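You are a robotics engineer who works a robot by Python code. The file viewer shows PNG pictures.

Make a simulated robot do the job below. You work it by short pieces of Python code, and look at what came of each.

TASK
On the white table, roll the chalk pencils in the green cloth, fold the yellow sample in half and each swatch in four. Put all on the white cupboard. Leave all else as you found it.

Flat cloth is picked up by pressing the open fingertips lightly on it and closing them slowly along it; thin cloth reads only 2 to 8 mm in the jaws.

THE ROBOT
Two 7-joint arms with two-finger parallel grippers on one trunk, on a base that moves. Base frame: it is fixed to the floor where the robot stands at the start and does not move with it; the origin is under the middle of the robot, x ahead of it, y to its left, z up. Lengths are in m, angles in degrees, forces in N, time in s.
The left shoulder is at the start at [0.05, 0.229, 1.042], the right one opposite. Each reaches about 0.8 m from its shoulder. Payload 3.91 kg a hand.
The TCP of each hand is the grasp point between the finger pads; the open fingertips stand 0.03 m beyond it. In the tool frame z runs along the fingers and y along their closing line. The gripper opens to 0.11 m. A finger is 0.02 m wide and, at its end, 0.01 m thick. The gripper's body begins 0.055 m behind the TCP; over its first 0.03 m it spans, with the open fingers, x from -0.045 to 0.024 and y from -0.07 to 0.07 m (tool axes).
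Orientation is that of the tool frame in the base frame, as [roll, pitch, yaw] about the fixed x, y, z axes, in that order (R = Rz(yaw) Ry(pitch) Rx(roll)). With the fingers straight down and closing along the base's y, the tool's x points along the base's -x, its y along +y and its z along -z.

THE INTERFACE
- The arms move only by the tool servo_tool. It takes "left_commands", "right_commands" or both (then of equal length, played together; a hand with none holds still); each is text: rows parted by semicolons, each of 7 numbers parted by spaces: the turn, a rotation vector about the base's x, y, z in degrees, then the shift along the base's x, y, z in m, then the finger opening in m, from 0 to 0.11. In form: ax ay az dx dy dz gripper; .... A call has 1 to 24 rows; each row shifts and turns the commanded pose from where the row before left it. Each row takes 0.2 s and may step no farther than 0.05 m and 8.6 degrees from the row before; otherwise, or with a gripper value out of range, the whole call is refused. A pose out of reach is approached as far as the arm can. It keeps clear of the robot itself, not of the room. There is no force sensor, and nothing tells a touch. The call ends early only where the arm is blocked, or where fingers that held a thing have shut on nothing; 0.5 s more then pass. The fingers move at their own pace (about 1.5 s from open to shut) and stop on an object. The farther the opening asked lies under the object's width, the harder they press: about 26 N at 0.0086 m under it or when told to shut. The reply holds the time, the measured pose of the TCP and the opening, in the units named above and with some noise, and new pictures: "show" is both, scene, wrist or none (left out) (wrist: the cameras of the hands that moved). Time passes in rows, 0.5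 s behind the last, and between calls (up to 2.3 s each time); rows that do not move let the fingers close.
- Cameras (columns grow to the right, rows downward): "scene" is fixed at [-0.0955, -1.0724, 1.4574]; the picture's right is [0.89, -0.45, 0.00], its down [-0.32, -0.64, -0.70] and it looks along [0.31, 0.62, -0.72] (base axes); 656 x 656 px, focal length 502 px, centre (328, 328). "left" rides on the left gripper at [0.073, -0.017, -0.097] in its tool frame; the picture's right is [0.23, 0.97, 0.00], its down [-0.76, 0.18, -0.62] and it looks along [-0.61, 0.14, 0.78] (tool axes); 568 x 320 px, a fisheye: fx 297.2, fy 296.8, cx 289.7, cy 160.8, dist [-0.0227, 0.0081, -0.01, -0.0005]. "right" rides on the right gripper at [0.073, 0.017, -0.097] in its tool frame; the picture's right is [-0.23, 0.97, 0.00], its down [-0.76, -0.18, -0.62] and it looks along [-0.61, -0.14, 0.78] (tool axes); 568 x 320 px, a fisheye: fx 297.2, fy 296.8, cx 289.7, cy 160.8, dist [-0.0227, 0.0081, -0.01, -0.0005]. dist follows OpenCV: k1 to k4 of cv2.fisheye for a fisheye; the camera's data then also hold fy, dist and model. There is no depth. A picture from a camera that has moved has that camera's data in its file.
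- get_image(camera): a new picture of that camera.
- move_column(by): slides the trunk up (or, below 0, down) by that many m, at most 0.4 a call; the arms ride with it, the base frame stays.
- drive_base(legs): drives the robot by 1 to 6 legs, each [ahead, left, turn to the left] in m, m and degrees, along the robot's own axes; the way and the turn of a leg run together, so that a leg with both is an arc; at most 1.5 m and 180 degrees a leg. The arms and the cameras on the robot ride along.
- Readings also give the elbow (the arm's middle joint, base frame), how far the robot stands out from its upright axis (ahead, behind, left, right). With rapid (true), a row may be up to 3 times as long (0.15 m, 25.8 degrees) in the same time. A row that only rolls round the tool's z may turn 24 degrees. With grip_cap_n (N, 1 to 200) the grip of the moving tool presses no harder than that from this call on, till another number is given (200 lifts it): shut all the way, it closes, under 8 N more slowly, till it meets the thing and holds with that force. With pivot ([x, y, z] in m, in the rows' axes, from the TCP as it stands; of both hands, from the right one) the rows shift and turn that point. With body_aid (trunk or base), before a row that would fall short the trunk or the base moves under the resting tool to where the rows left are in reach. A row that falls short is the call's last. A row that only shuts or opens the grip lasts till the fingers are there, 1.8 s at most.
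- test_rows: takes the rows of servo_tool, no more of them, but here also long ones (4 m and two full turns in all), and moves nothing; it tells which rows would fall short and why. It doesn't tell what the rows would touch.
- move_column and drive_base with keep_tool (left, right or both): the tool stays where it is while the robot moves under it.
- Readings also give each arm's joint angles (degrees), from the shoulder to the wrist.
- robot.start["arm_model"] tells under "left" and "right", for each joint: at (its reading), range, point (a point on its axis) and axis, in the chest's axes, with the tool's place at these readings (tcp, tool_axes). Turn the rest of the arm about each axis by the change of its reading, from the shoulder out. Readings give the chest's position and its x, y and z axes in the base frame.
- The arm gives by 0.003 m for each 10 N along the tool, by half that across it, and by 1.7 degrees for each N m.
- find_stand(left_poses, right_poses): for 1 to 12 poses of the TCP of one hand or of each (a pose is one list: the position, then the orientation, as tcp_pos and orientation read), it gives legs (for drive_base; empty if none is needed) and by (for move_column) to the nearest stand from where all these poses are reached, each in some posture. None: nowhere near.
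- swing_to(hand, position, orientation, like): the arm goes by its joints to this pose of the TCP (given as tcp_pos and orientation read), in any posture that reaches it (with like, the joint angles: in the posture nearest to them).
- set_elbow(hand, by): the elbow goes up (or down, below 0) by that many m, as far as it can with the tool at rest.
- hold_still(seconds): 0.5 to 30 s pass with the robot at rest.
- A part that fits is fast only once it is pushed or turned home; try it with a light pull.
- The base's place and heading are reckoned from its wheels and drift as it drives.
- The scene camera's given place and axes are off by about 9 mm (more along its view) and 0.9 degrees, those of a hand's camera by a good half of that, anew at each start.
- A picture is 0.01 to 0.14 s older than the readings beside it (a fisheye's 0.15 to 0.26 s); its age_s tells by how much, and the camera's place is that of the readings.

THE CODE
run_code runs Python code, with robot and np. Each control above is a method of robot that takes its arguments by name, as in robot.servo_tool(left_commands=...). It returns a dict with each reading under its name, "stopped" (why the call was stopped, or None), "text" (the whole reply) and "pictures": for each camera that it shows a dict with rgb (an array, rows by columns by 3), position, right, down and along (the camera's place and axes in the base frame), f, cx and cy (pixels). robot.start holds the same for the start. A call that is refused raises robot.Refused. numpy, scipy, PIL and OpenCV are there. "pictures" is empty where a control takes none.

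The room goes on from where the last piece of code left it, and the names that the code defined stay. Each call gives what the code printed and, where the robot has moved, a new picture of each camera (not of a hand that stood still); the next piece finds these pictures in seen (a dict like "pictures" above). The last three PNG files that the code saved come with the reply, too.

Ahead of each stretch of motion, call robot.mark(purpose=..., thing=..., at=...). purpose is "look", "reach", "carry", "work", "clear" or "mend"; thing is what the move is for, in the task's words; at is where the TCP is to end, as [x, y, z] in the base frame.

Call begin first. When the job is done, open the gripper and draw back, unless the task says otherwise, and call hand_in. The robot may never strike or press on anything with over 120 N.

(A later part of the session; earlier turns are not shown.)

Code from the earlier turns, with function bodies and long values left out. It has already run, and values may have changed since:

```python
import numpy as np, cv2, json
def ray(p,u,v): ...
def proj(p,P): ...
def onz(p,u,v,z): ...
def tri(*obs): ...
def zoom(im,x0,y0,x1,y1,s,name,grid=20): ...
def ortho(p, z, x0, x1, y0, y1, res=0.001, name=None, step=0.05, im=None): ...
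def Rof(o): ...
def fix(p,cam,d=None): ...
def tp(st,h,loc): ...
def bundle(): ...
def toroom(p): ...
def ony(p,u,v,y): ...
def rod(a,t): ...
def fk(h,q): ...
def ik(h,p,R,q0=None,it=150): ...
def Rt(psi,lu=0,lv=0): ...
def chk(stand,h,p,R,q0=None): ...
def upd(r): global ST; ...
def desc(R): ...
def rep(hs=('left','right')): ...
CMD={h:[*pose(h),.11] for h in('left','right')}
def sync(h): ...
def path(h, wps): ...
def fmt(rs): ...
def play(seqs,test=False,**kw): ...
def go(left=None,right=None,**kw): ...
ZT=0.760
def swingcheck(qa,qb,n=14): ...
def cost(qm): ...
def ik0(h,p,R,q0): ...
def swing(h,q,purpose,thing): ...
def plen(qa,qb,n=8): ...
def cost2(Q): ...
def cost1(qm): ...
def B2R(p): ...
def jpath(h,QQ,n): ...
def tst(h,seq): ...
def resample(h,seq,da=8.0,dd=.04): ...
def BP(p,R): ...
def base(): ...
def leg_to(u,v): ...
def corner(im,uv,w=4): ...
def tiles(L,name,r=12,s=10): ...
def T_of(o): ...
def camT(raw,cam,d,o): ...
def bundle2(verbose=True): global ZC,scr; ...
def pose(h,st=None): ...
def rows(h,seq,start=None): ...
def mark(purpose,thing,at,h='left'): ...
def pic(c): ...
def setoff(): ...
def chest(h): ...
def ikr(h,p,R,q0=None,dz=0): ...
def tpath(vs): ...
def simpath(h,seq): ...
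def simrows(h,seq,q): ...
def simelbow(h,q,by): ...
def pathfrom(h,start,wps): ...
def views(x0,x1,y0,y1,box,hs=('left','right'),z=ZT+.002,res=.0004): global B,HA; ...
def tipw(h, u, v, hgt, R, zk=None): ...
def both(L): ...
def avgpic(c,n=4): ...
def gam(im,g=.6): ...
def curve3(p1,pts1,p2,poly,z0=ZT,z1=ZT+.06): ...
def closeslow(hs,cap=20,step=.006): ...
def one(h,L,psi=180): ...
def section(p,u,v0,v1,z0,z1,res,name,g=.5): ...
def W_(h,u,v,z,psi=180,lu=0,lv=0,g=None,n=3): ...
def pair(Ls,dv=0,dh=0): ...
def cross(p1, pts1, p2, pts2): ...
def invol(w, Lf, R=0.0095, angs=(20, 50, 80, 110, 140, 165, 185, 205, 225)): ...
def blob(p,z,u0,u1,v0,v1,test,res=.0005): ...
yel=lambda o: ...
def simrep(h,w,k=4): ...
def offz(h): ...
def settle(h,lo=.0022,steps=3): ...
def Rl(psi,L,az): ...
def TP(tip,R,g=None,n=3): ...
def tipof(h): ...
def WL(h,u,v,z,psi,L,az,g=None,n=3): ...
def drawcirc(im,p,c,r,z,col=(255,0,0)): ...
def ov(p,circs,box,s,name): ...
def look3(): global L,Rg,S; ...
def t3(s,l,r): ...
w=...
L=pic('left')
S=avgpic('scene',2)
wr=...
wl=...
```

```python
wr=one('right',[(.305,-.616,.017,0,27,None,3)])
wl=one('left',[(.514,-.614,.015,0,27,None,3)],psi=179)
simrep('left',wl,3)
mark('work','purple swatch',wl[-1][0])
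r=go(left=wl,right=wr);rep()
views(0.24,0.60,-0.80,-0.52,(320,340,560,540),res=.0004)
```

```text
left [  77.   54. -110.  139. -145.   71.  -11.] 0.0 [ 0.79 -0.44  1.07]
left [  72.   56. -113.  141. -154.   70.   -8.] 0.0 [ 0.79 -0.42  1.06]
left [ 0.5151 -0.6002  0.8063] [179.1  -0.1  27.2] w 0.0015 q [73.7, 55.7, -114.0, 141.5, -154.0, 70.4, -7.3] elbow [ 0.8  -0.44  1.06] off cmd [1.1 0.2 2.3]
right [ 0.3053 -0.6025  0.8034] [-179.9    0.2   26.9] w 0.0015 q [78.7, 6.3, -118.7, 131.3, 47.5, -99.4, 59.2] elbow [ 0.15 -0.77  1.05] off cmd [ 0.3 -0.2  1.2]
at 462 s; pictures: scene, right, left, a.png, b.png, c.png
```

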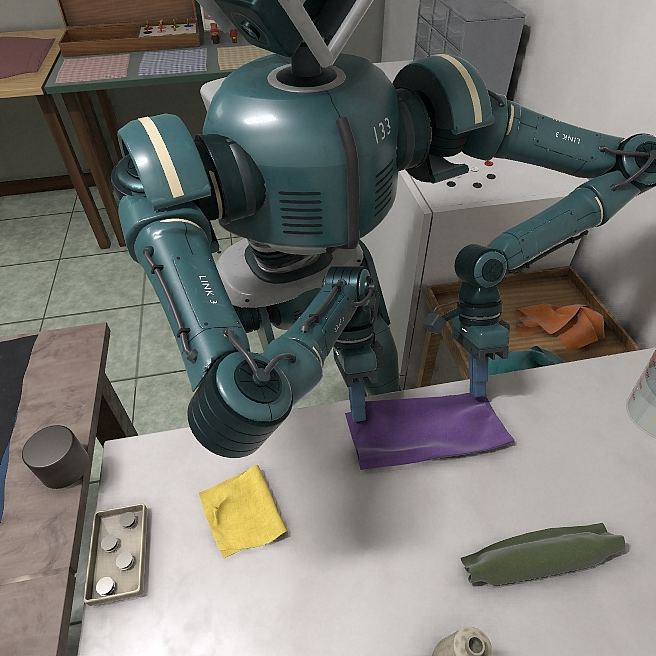

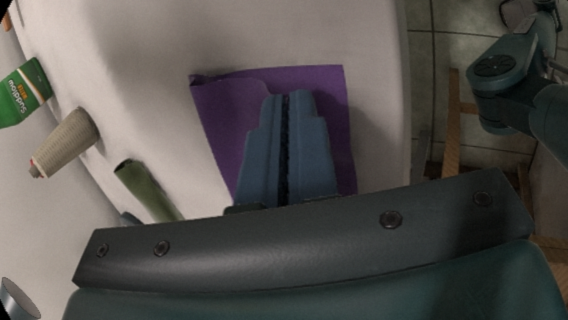

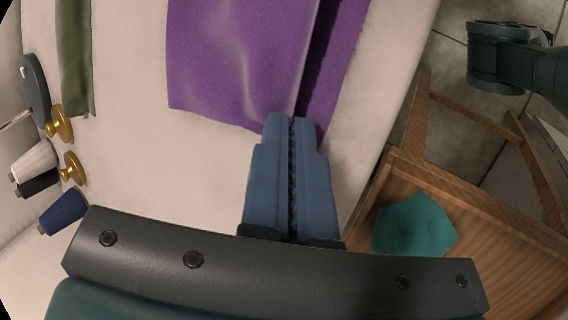

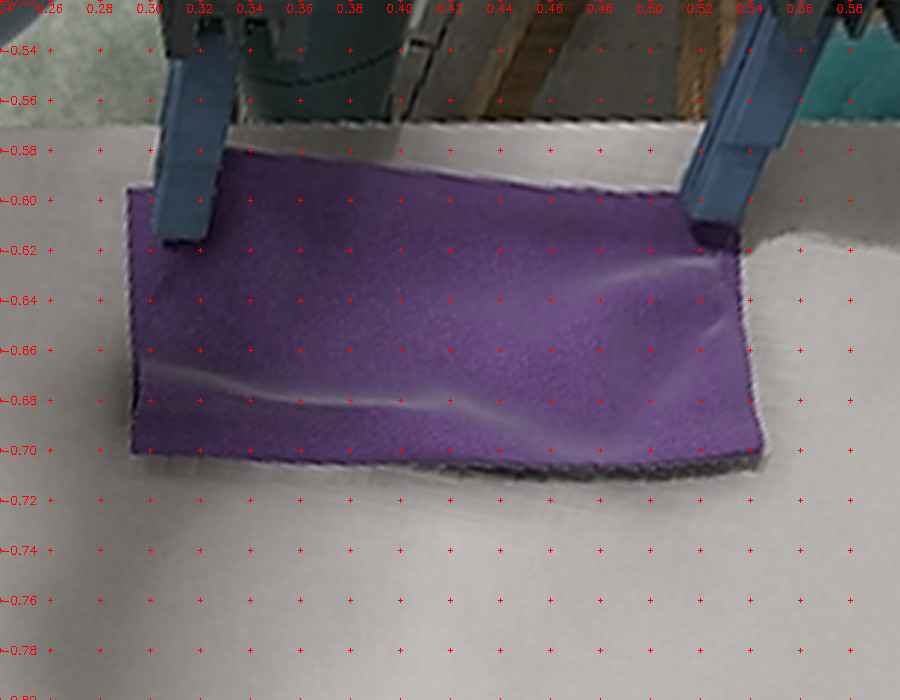

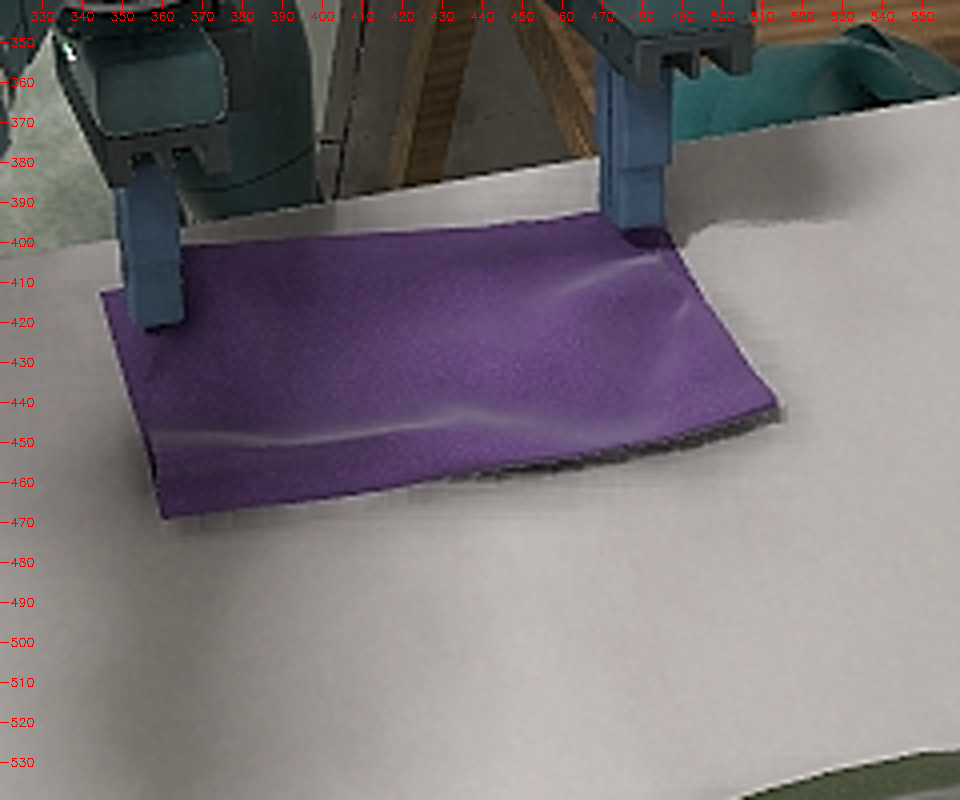

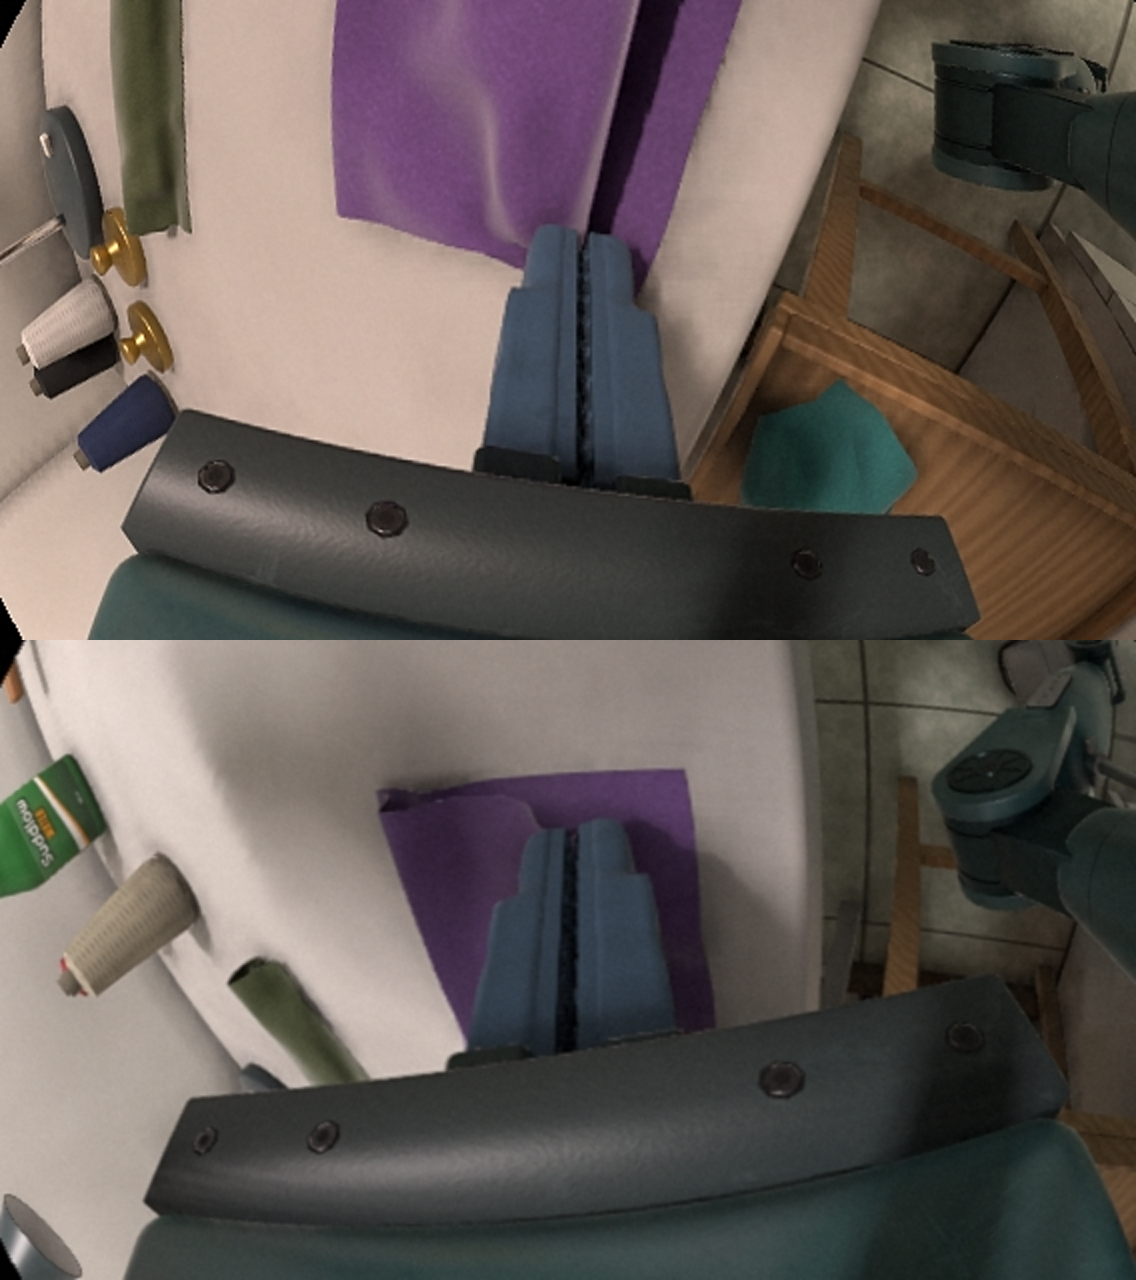

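```python
wr=one('right',[(.305,-.616,.018,0,27,.016,2),(.303,-.604,.05,0,20,.02,2),(.25,-.64,.105,0,6,.02,3),(.15,-.70,.12,0,0,.02,4)])
wl=one('left',[(.514,-.614,.016,0,27,.016,2),(.522,-.604,.05,0,17,.02,2),(.52,-.64,.085,0,4,.026,3),(.47,-.66,.095,0,0,.03,4)],psi=179)
wl[-1]=W_('left',.47,-.66,.095,205,g=.03,n=4)
simrep('left',wl,2)
mark('clear','purple swatch',wl[-1][0])
r=go(left=wl,right=wr);rep()
views(0.24,0.60,-0.80,-0.52,(320,340,560,540),res=.0004)
```

```text
left [  73.   55. -114.  141. -154.   70.   -7.] 0.0 [ 0.79 -0.43  1.06]
left [  78.   56. -112.  142. -142.   71.  -11.] 0.0 [ 0.79 -0.43  1.08]
left [  87.   54. -108.  139. -119.   74.  -19.] 0.0 [ 0.79 -0.44  1.11]
left [  91.   48. -104.  128. -101.   78.  -27.] 0.0 [ 0.77 -0.47  1.12]
left [  91.   41. -102.  123.  -97.   80.  -12.] 0.0 [ 0.75 -0.51  1.13]
left [  91.   36. -100.  120.  -94.   81.    3.] 0.0 [ 0.74 -0.53  1.12]
left [  91.   36. -100.  120.  -94.   81.    3.] 0.0 [ 0.74 -0.53  1.12]
left [ 0.4707 -0.6597  0.89  ] [-154.8   -0.2    0. ] w 0.0289 q [90.6, 35.7, -99.5, 120.4, -94.4, 82.1, 2.8] elbow [ 0.75 -0.54  1.12] off cmd [0.7 0.3 2.8]
right [ 0.1499 -0.7002  0.9098] [-179.7   -0.1    0.3] w 0.0205 q [91.9, 65.1, -98.4, 138.6, 85.2, -85.0, 0.8] elbow [-0.14 -0.7   1.13] off cmd [-0.1 -0.2  1.3]
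at 465 s; pictures: scene, right, left, a.png, b.png, c.png
```

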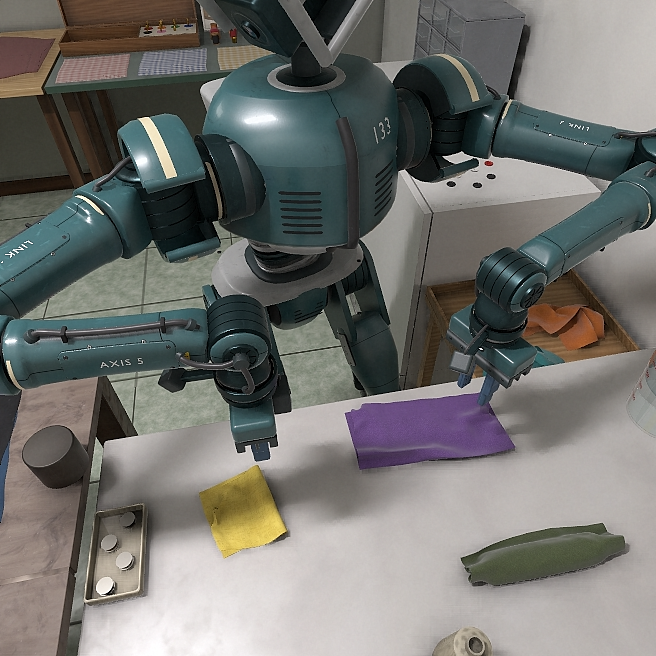

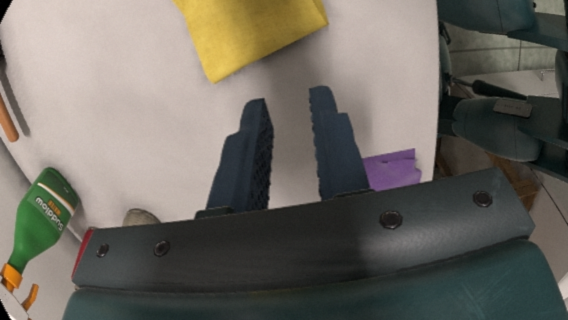

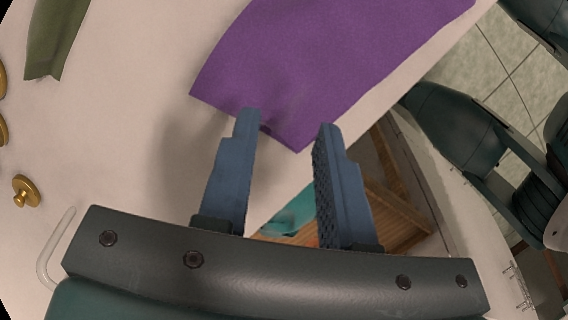

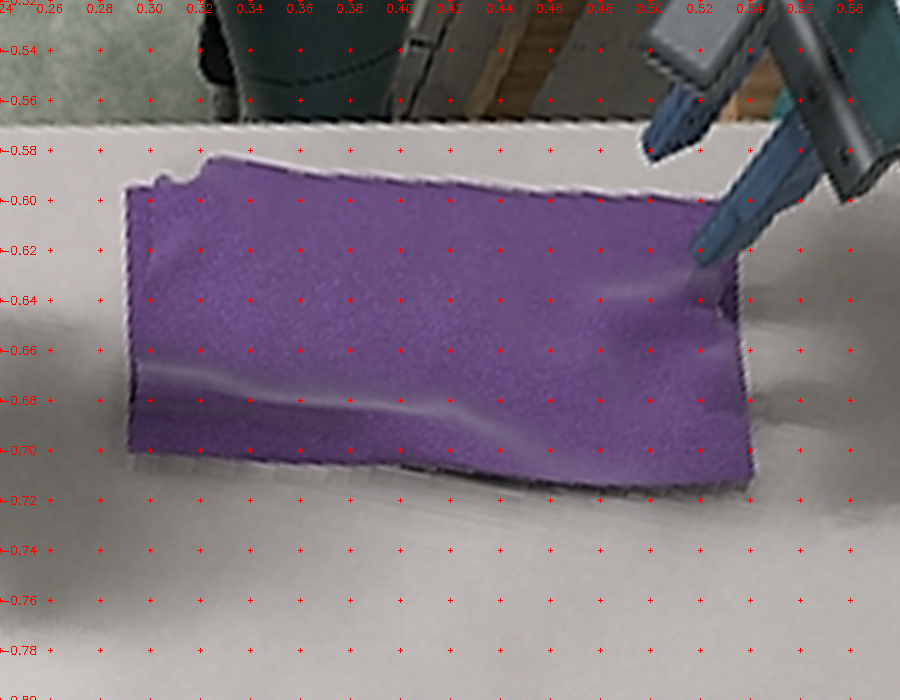

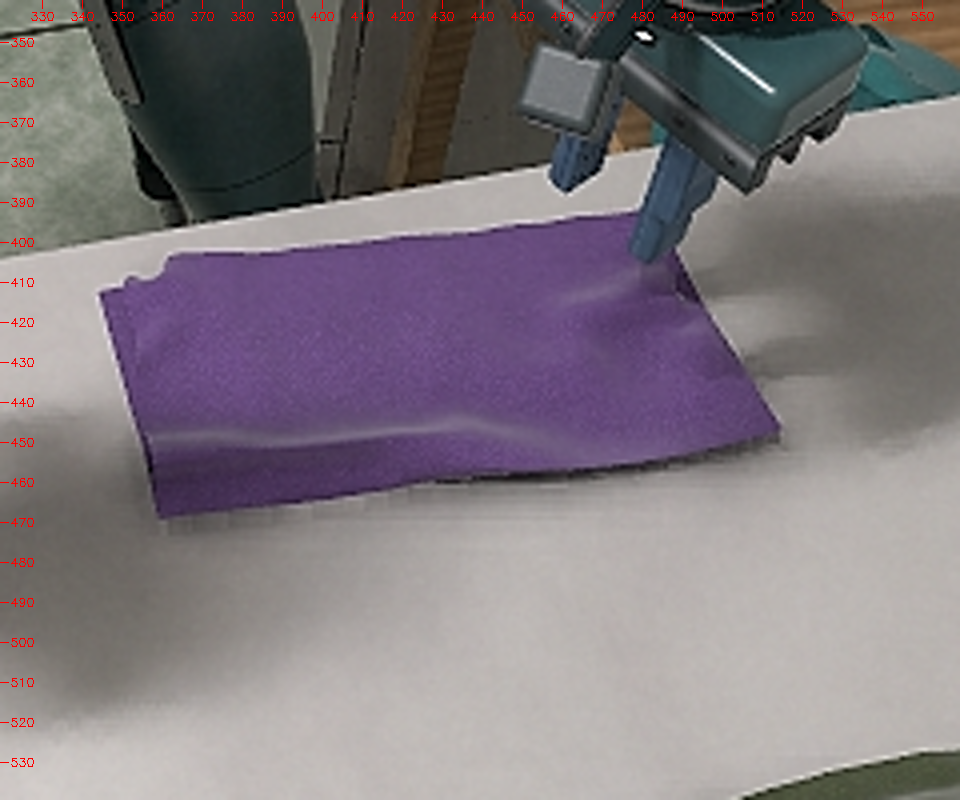

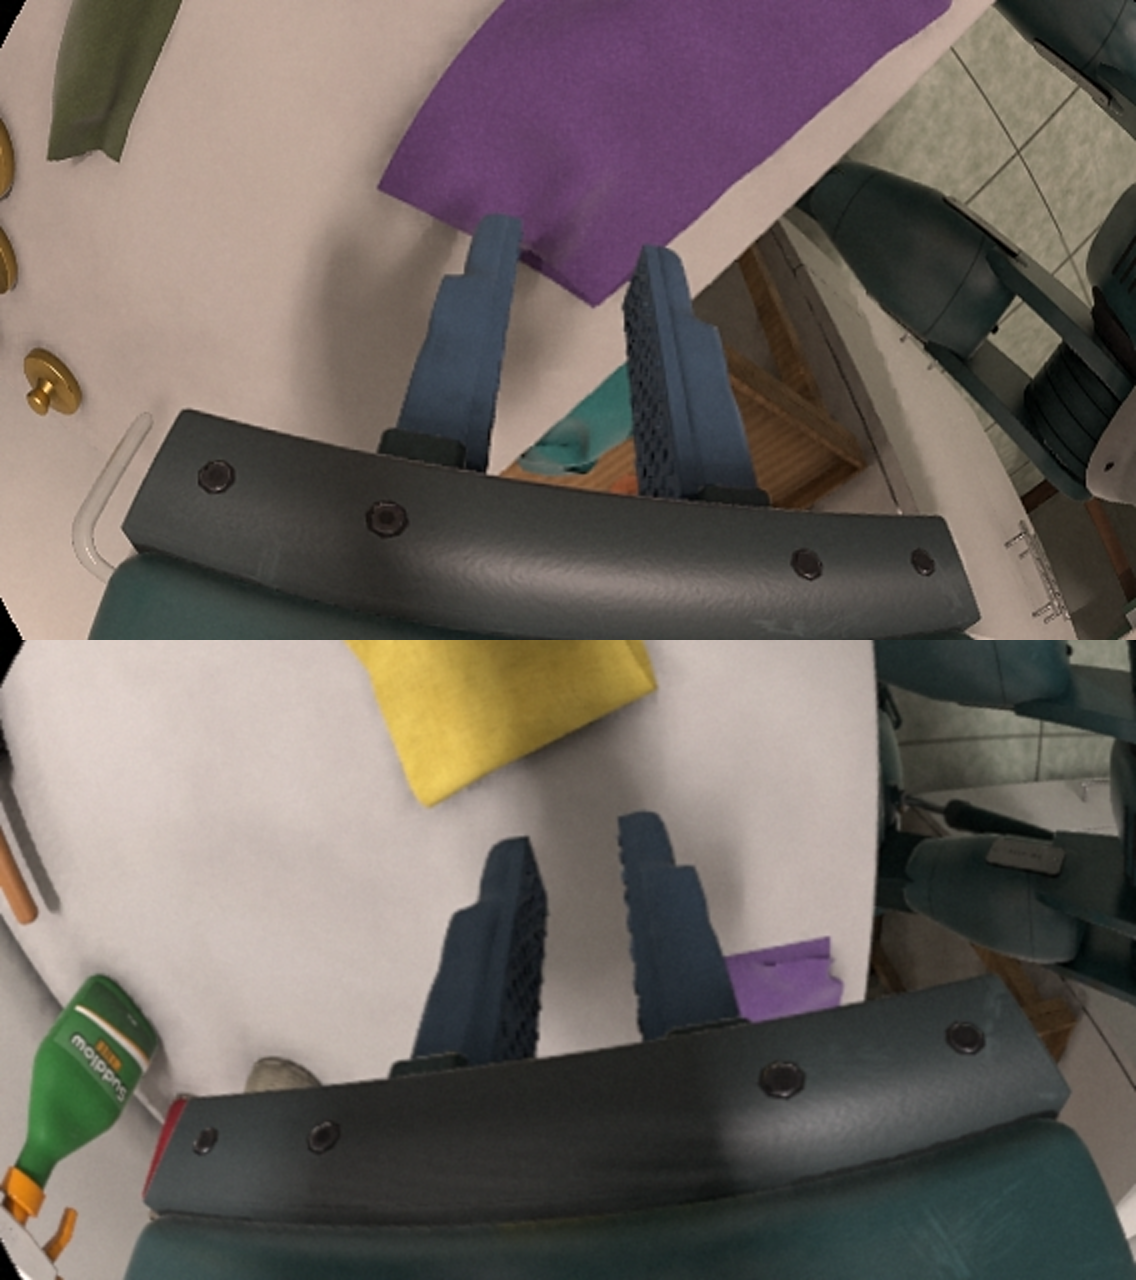

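```python
w=[W_('left',.38,-.652,.07,240,g=.04,n=5),W_('left',.309,-.647,.022,268,-2,0,.045,n=5)]
mark('reach','purple swatch',W_('left',.309,-.647,0,268)[0])
r=go(left=w);rep(['left'])
L=avgpic('left',3)
ortho(L,ZT+.003,0.25,0.39,-0.72,-0.575,.00016,'a.png',0.01,im=gam(L['rgb']))
```

```text
left [ 0.3086 -0.6472  0.8168] [-91.7  -2.3  -0. ] w 0.0452 q [78.3, 4.5, -102.1, 106.8, -105.1, 83.5, 85.6] elbow [ 0.61 -0.62  1.06] off cmd [ 0.6 -0.2  2.6]
at 467 s; pictures: scene, left, a.png
```

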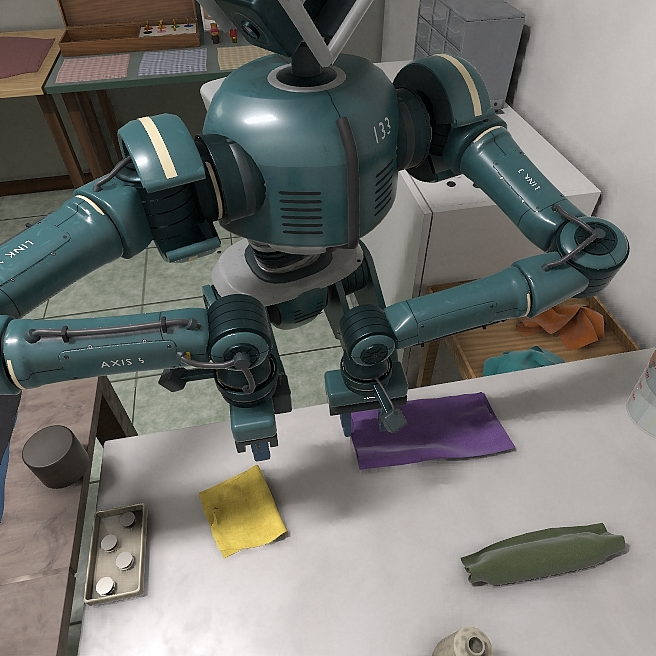

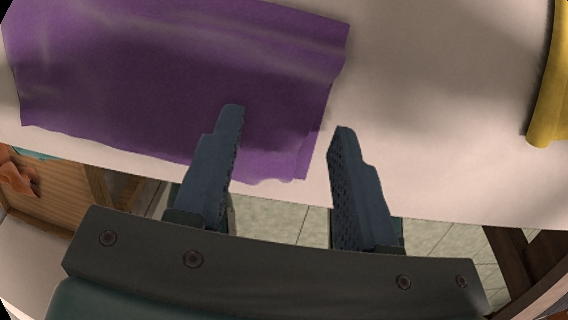

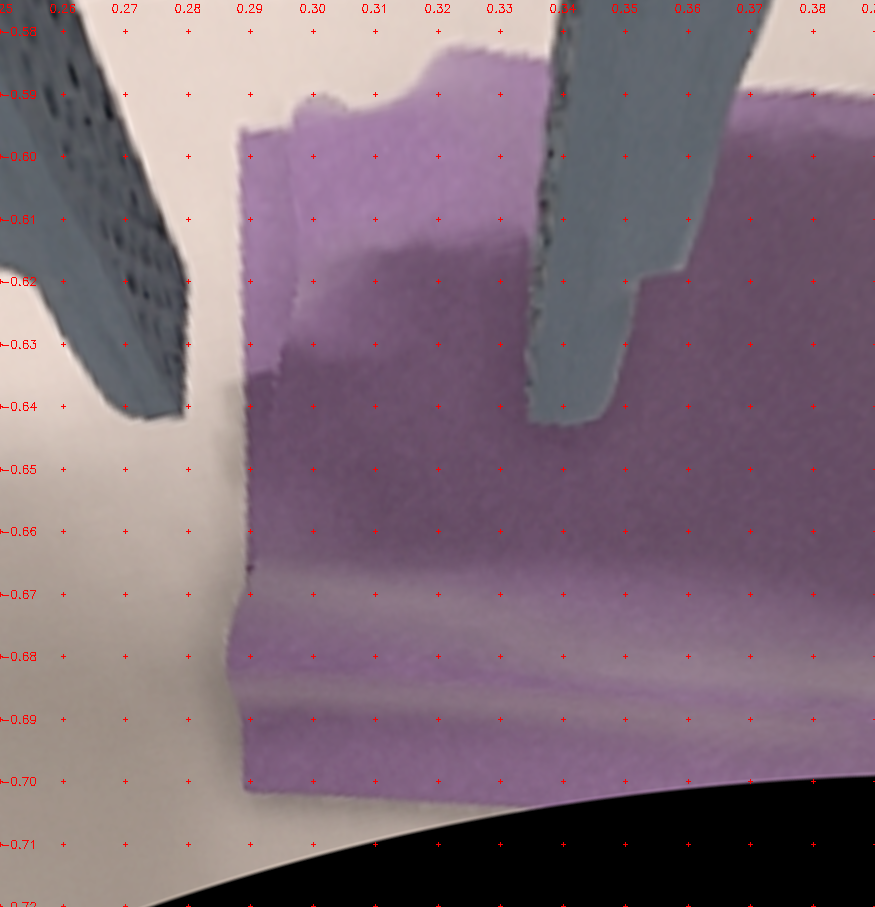

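```python
w=[W_('left',.3068,-.646,.006,270,-2,0,.042,n=2),W_('left',.3068,-.646,-.0018,270,-1.5,0,None,n=2)]
r=go(left=w);rep(['left'])
L0=pic('left')
p,R,g=CMD['left']
r=play({'left':[(p,R,x) for x in np.arange(.038,.017,-.004)]},grip_cap_n=15);rep(['left'])
L=pic('left')
zoom(gam(L0['rgb']),200,0,400,220,4,'a.png');zoom(gam(L['rgb']),200,0,400,220,4,'b.png')
```

```text
left [ 0.3068 -0.6461  0.7937] [-89.7  -1.8  -0.3] w 0.0426 q [75.7, 4.2, -104.0, 104.9, -107.7, 81.5, 87.0] elbow [ 0.6  -0.62  1.04] off cmd [ 0.8 -0.1  3.3]
left [ 0.3067 -0.6457  0.7939] [-89.8  -1.9  -0. ] w 0.0182 q [75.8, 4.2, -104.0, 105.2, -108.0, 81.6, 87.2] elbow [ 0.6  -0.62  1.04] off cmd [0.7 0.3 3.5]
at 471 s; pictures: scene, left, a.png, b.png
```

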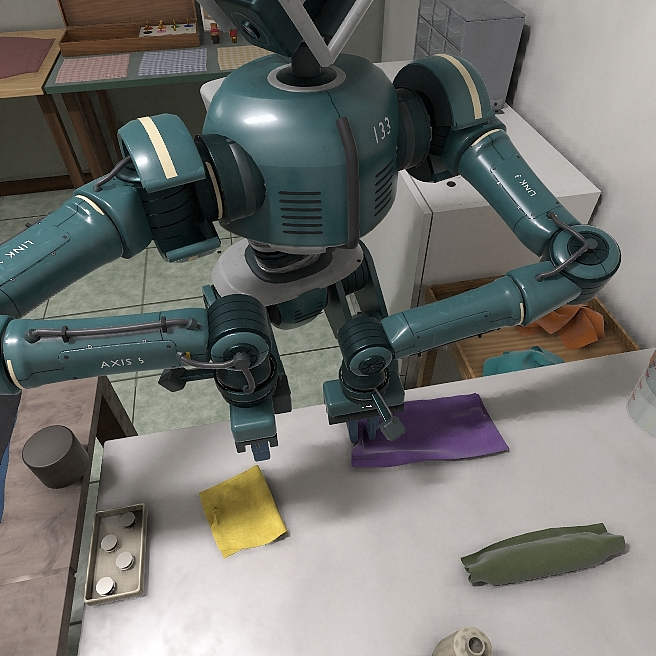

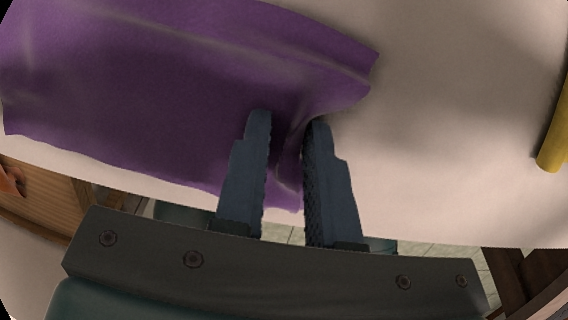

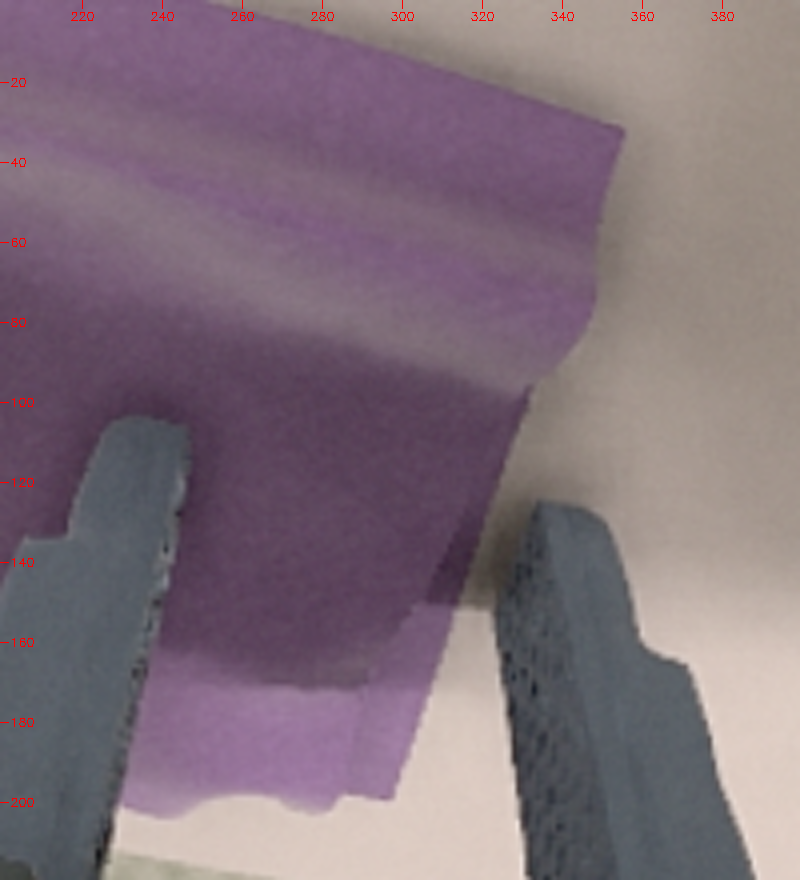

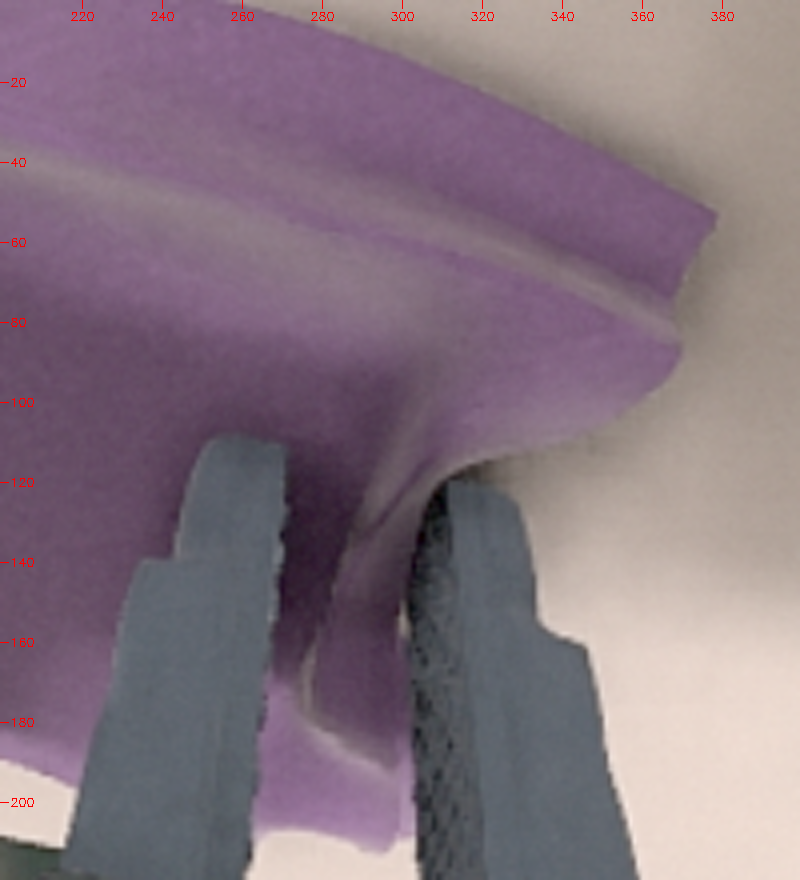

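```python
r=closeslow(['left'],cap=20,step=.004);rep(['left'])
L0=pic('left');zoom(gam(L0['rgb']),200,0,400,220,4,'a.png')
w=one('left',[(.311,-.646,.028,-2,0,None,2),(.335,-.647,.062,2,0,None,3)],psi=269)
mark('work','purple swatch',W_('left',.49,-.654,.018,268,28)[0])
r=go(left=w);rep(['left'])
L=pic('left');S=pic('scene')
zoom(gam(L['rgb']),0,0,568,320,2,'b.png');zoom(gam(S['rgb']),320,340,540,520,5,'c.png')
```

```text
left [ 0.3066 -0.6458  0.7941] [-89.8  -1.9   0.1] w 0.0027 q [75.8, 4.2, -104.0, 105.3, -108.1, 81.5, 87.2] elbow [ 0.6  -0.62  1.04] off cmd [0.6 0.2 3.7]
left [ 0.3369 -0.6468  0.8574] [-90.6   1.7   0.2] w 0.0027 q [81.2, 12.9, -97.0, 114.2, -101.5, 83.7, 84.2] elbow [ 0.65 -0.61  1.07] off cmd [0.8 0.2 3.2]
at 474 s; pictures: scene, left, a.png, b.png, c.png
```

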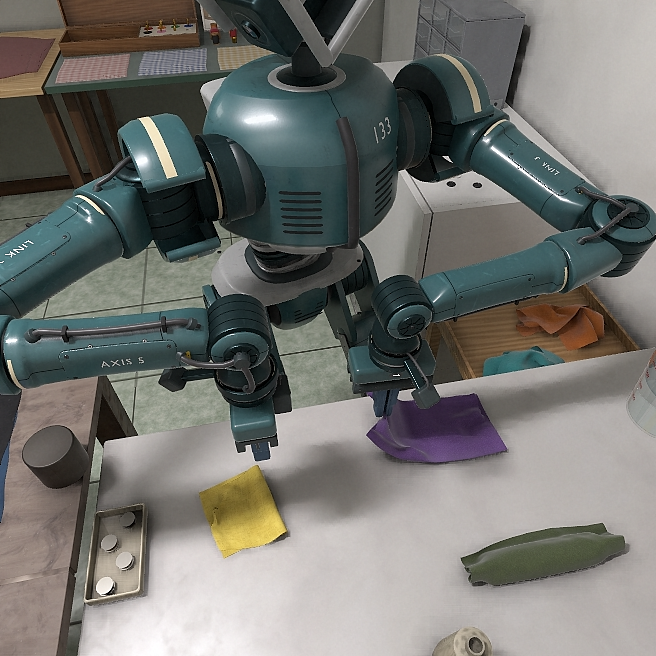

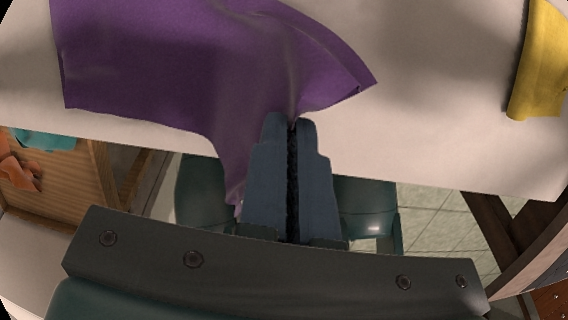

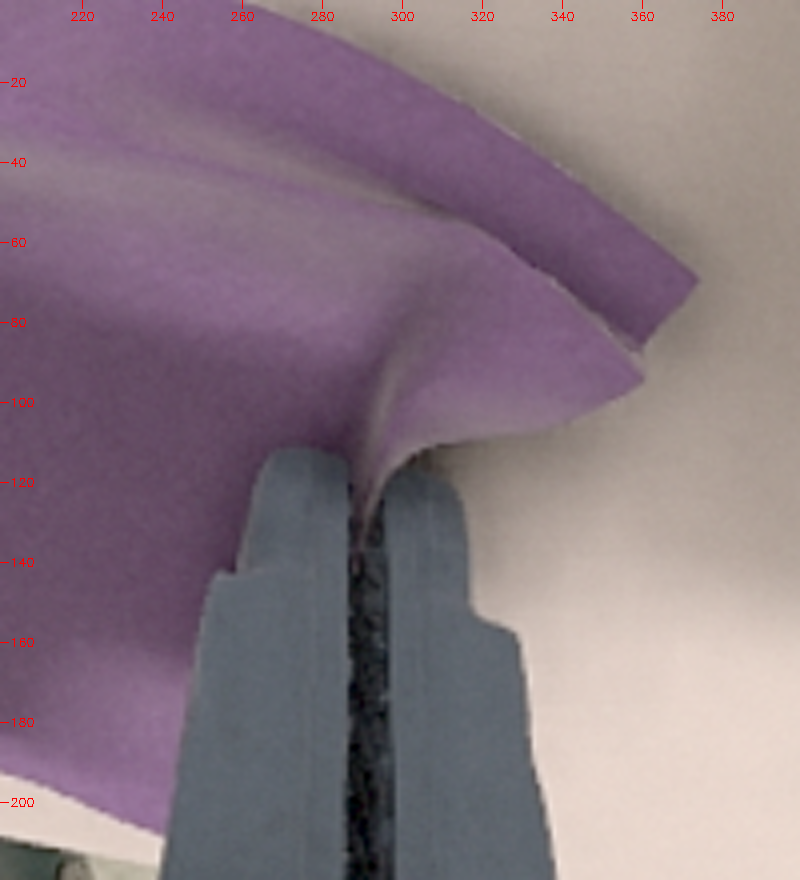

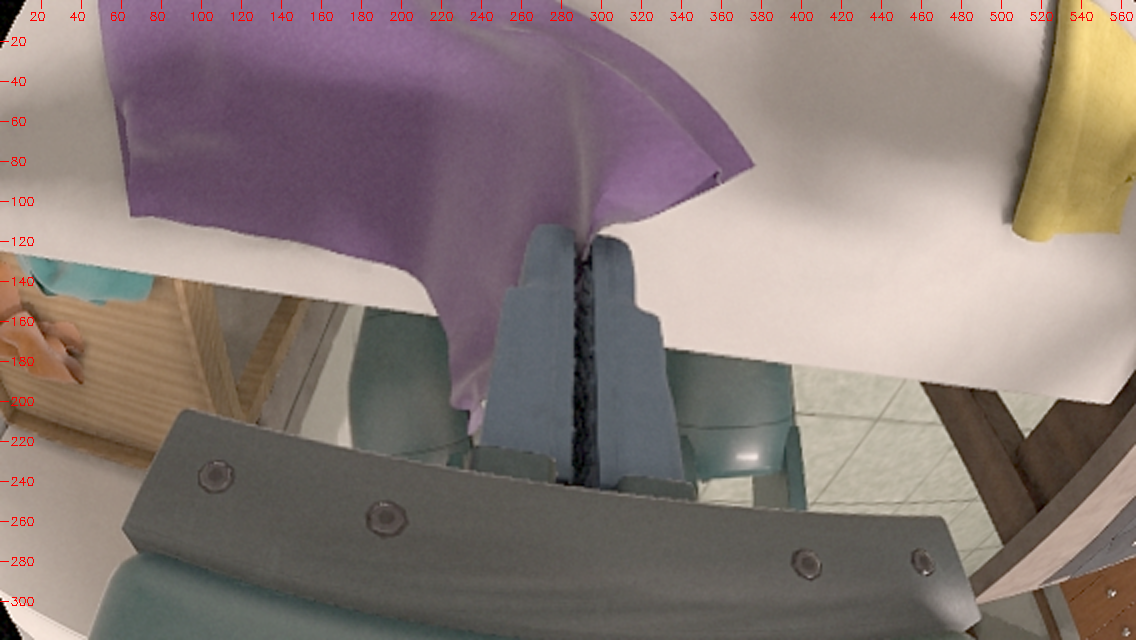

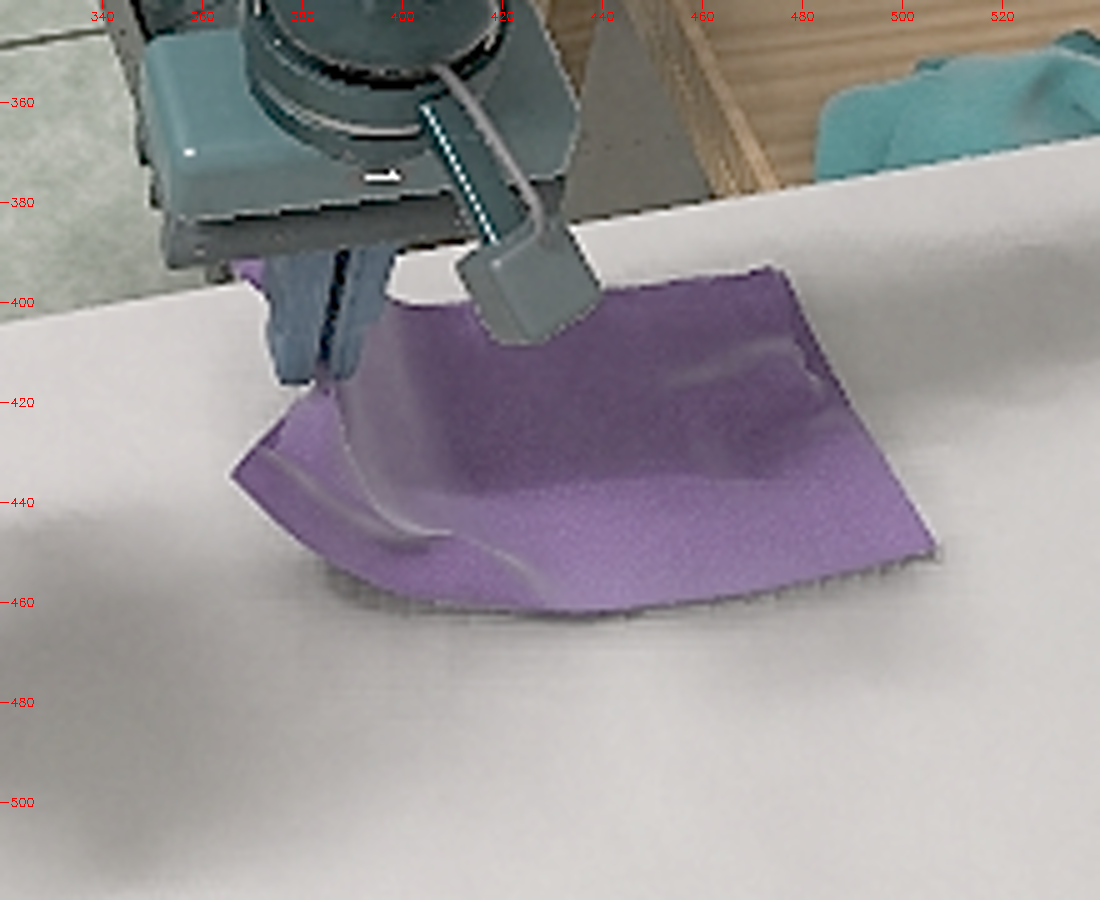

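```python
w=one('left',[(.38,-.649,.078,10,0,None,3),(.43,-.651,.068,20,0,None,3),(.468,-.652,.042,28,0,None,3)],psi=268)
simrep('left',w,4)
r=go(left=w);rep(['left'])
L=avgpic('left',2);S=avgpic('scene',2)
zoom(gam(L['rgb']),0,0,568,320,2,'b.png');zoom(gam(S['rgb']),360,340,560,520,5,'c.png')
ortho(S,ZT+.003,0.32,0.60,-0.76,-0.54,.0003,'a.png',0.02,im=gam(S['rgb']))
```

```text
left [  81.   16.  -96.  116. -102.   81.   81.] 0.0 [ 0.65 -0.59  1.07]
left [ 77.  38. -92. 121. -97.  71.  63.] 0.0 [ 0.74 -0.51  1.07]
left [ 70.  52. -91. 116. -88.  61.  39.] 0.0 [ 0.78 -0.44  1.05]
left [ 70.  52. -91. 116. -88.  61.  39.] 0.0 [ 0.78 -0.44  1.05]
left [ 0.4835 -0.6518  0.8329] [-91.9  27.6   0. ] w 0.0027 q [70.6, 52.2, -90.9, 116.6, -87.6, 61.1, 39.8] elbow [ 0.79 -0.45  1.05] off cmd [1.5 0.2 2.2]
at 477 s; pictures: scene, left, b.png, c.png, a.png
```

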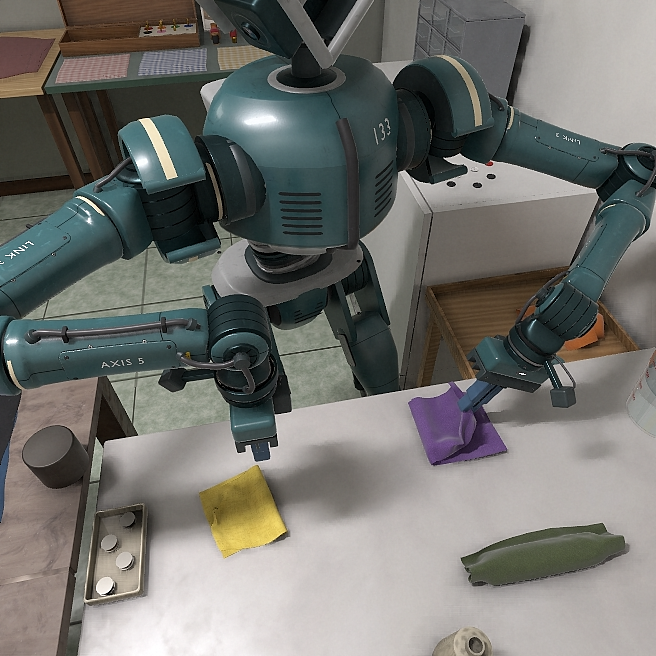

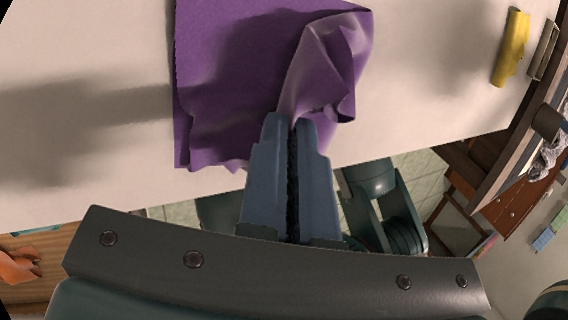

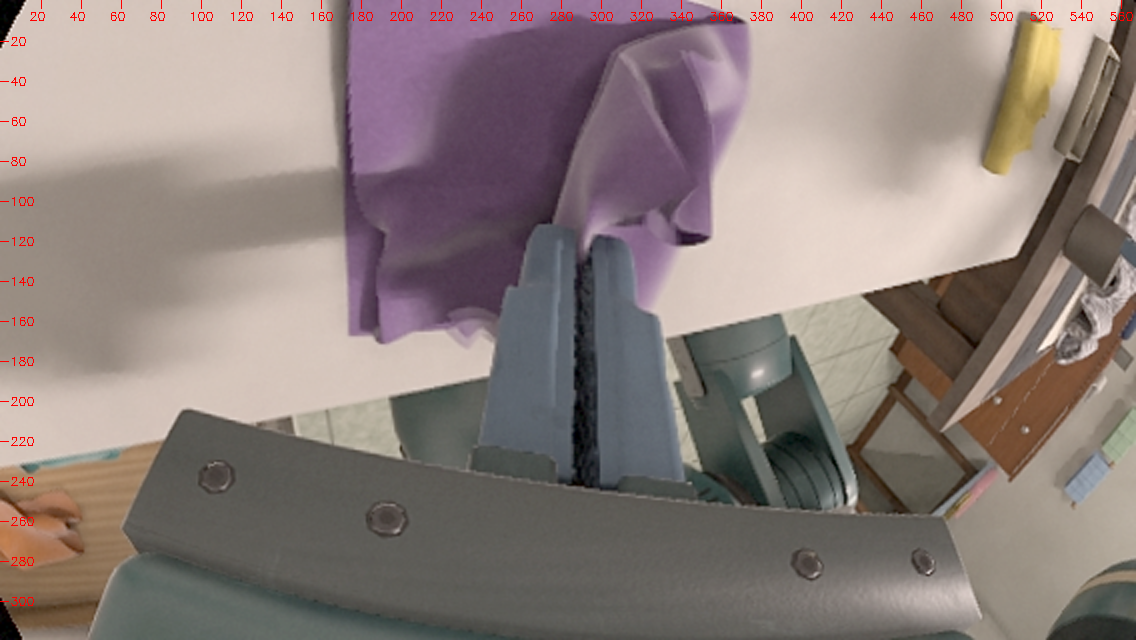

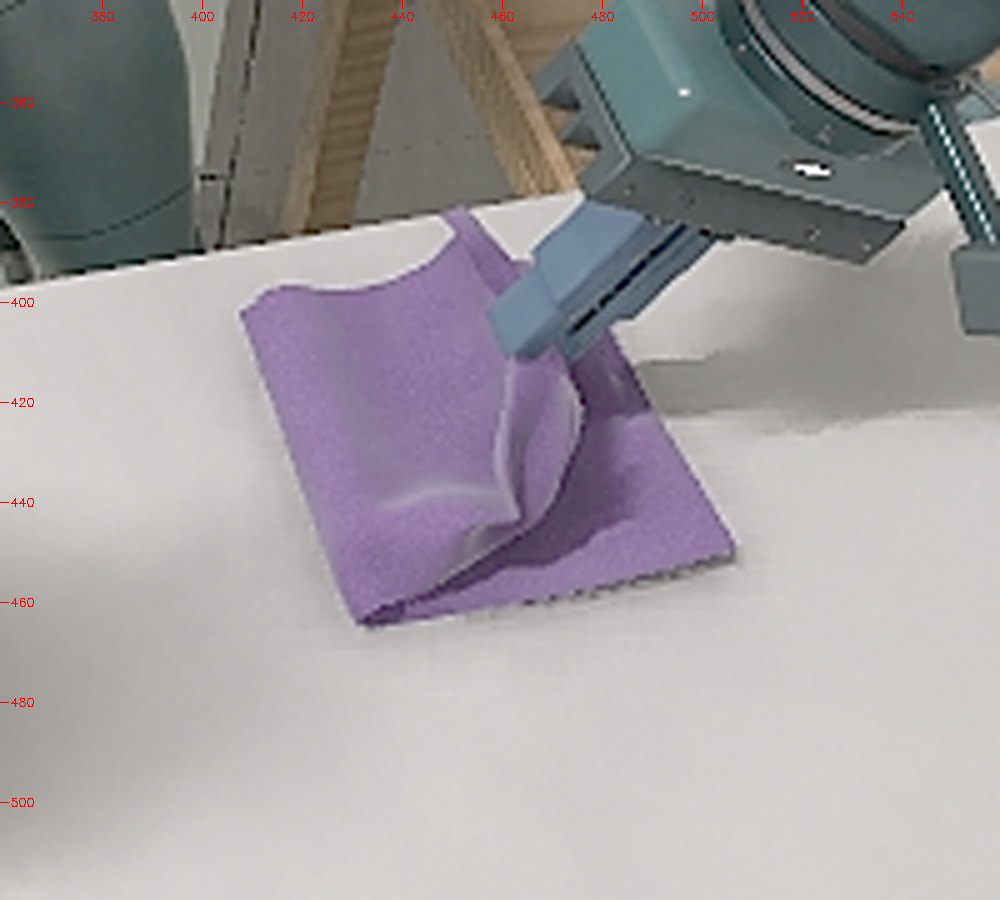

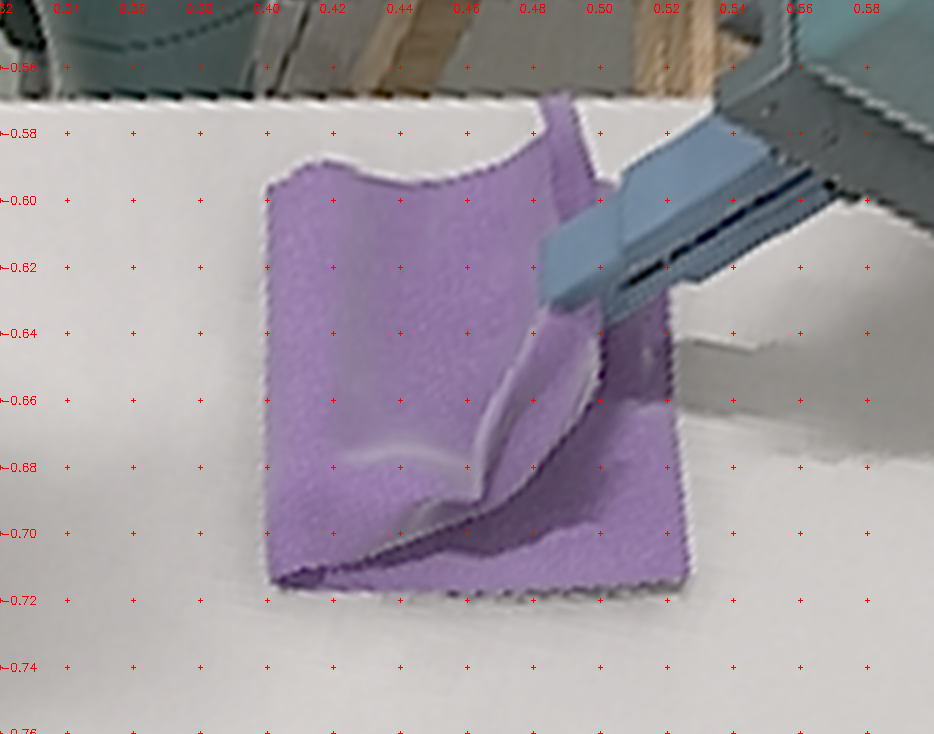

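```python
w=one('left',[(.487,-.654,.021,31,0,None,3)],psi=269)
r=go(left=w)
S=avgpic('scene',2);ortho(S,ZT+.003,0.32,0.60,-0.76,-0.54,.0003,'a.png',0.02,im=gam(S['rgb']))
w=one('left',[(.489,-.654,.023,31,0,.02,3),(.518,-.654,.05,28,0,.026,3),(.53,-.66,.10,8,0,.03,4)],psi=269)
mark('clear','purple swatch',w[-1][0])
simrep('left',w,4)
r=go(left=w);rep(['left'])
L=avgpic('left',2);S=avgpic('scene',2)
zoom(gam(L['rgb']),0,0,568,320,2,'b.png');zoom(gam(S['rgb']),360,340,560,520,5,'c.png')
```

```text
left [ 67.  54. -91. 112. -84.  58.  31.] 0.0 [ 0.78 -0.43  1.04]
left [ 69.  57. -90. 113. -82.  62.  30.] 0.0 [ 0.79 -0.42  1.06]
left [ 81.  54. -90. 119. -89.  77.  46.] 0.0 [ 0.79 -0.44  1.09]
left [ 83.  51. -91. 120. -92.  81.  50.] 0.0 [ 0.78 -0.46  1.1 ]
left [ 0.5344 -0.6596  0.8947] [-90.8   7.9  -0.1] w 0.03 q [84.3, 51.3, -91.2, 119.6, -90.8, 80.8, 49.8] elbow [ 0.79 -0.47  1.1 ] off cmd [0.2 0.4 2.8]
at 482 s; pictures: scene, left, a.png, b.png, c.png
```

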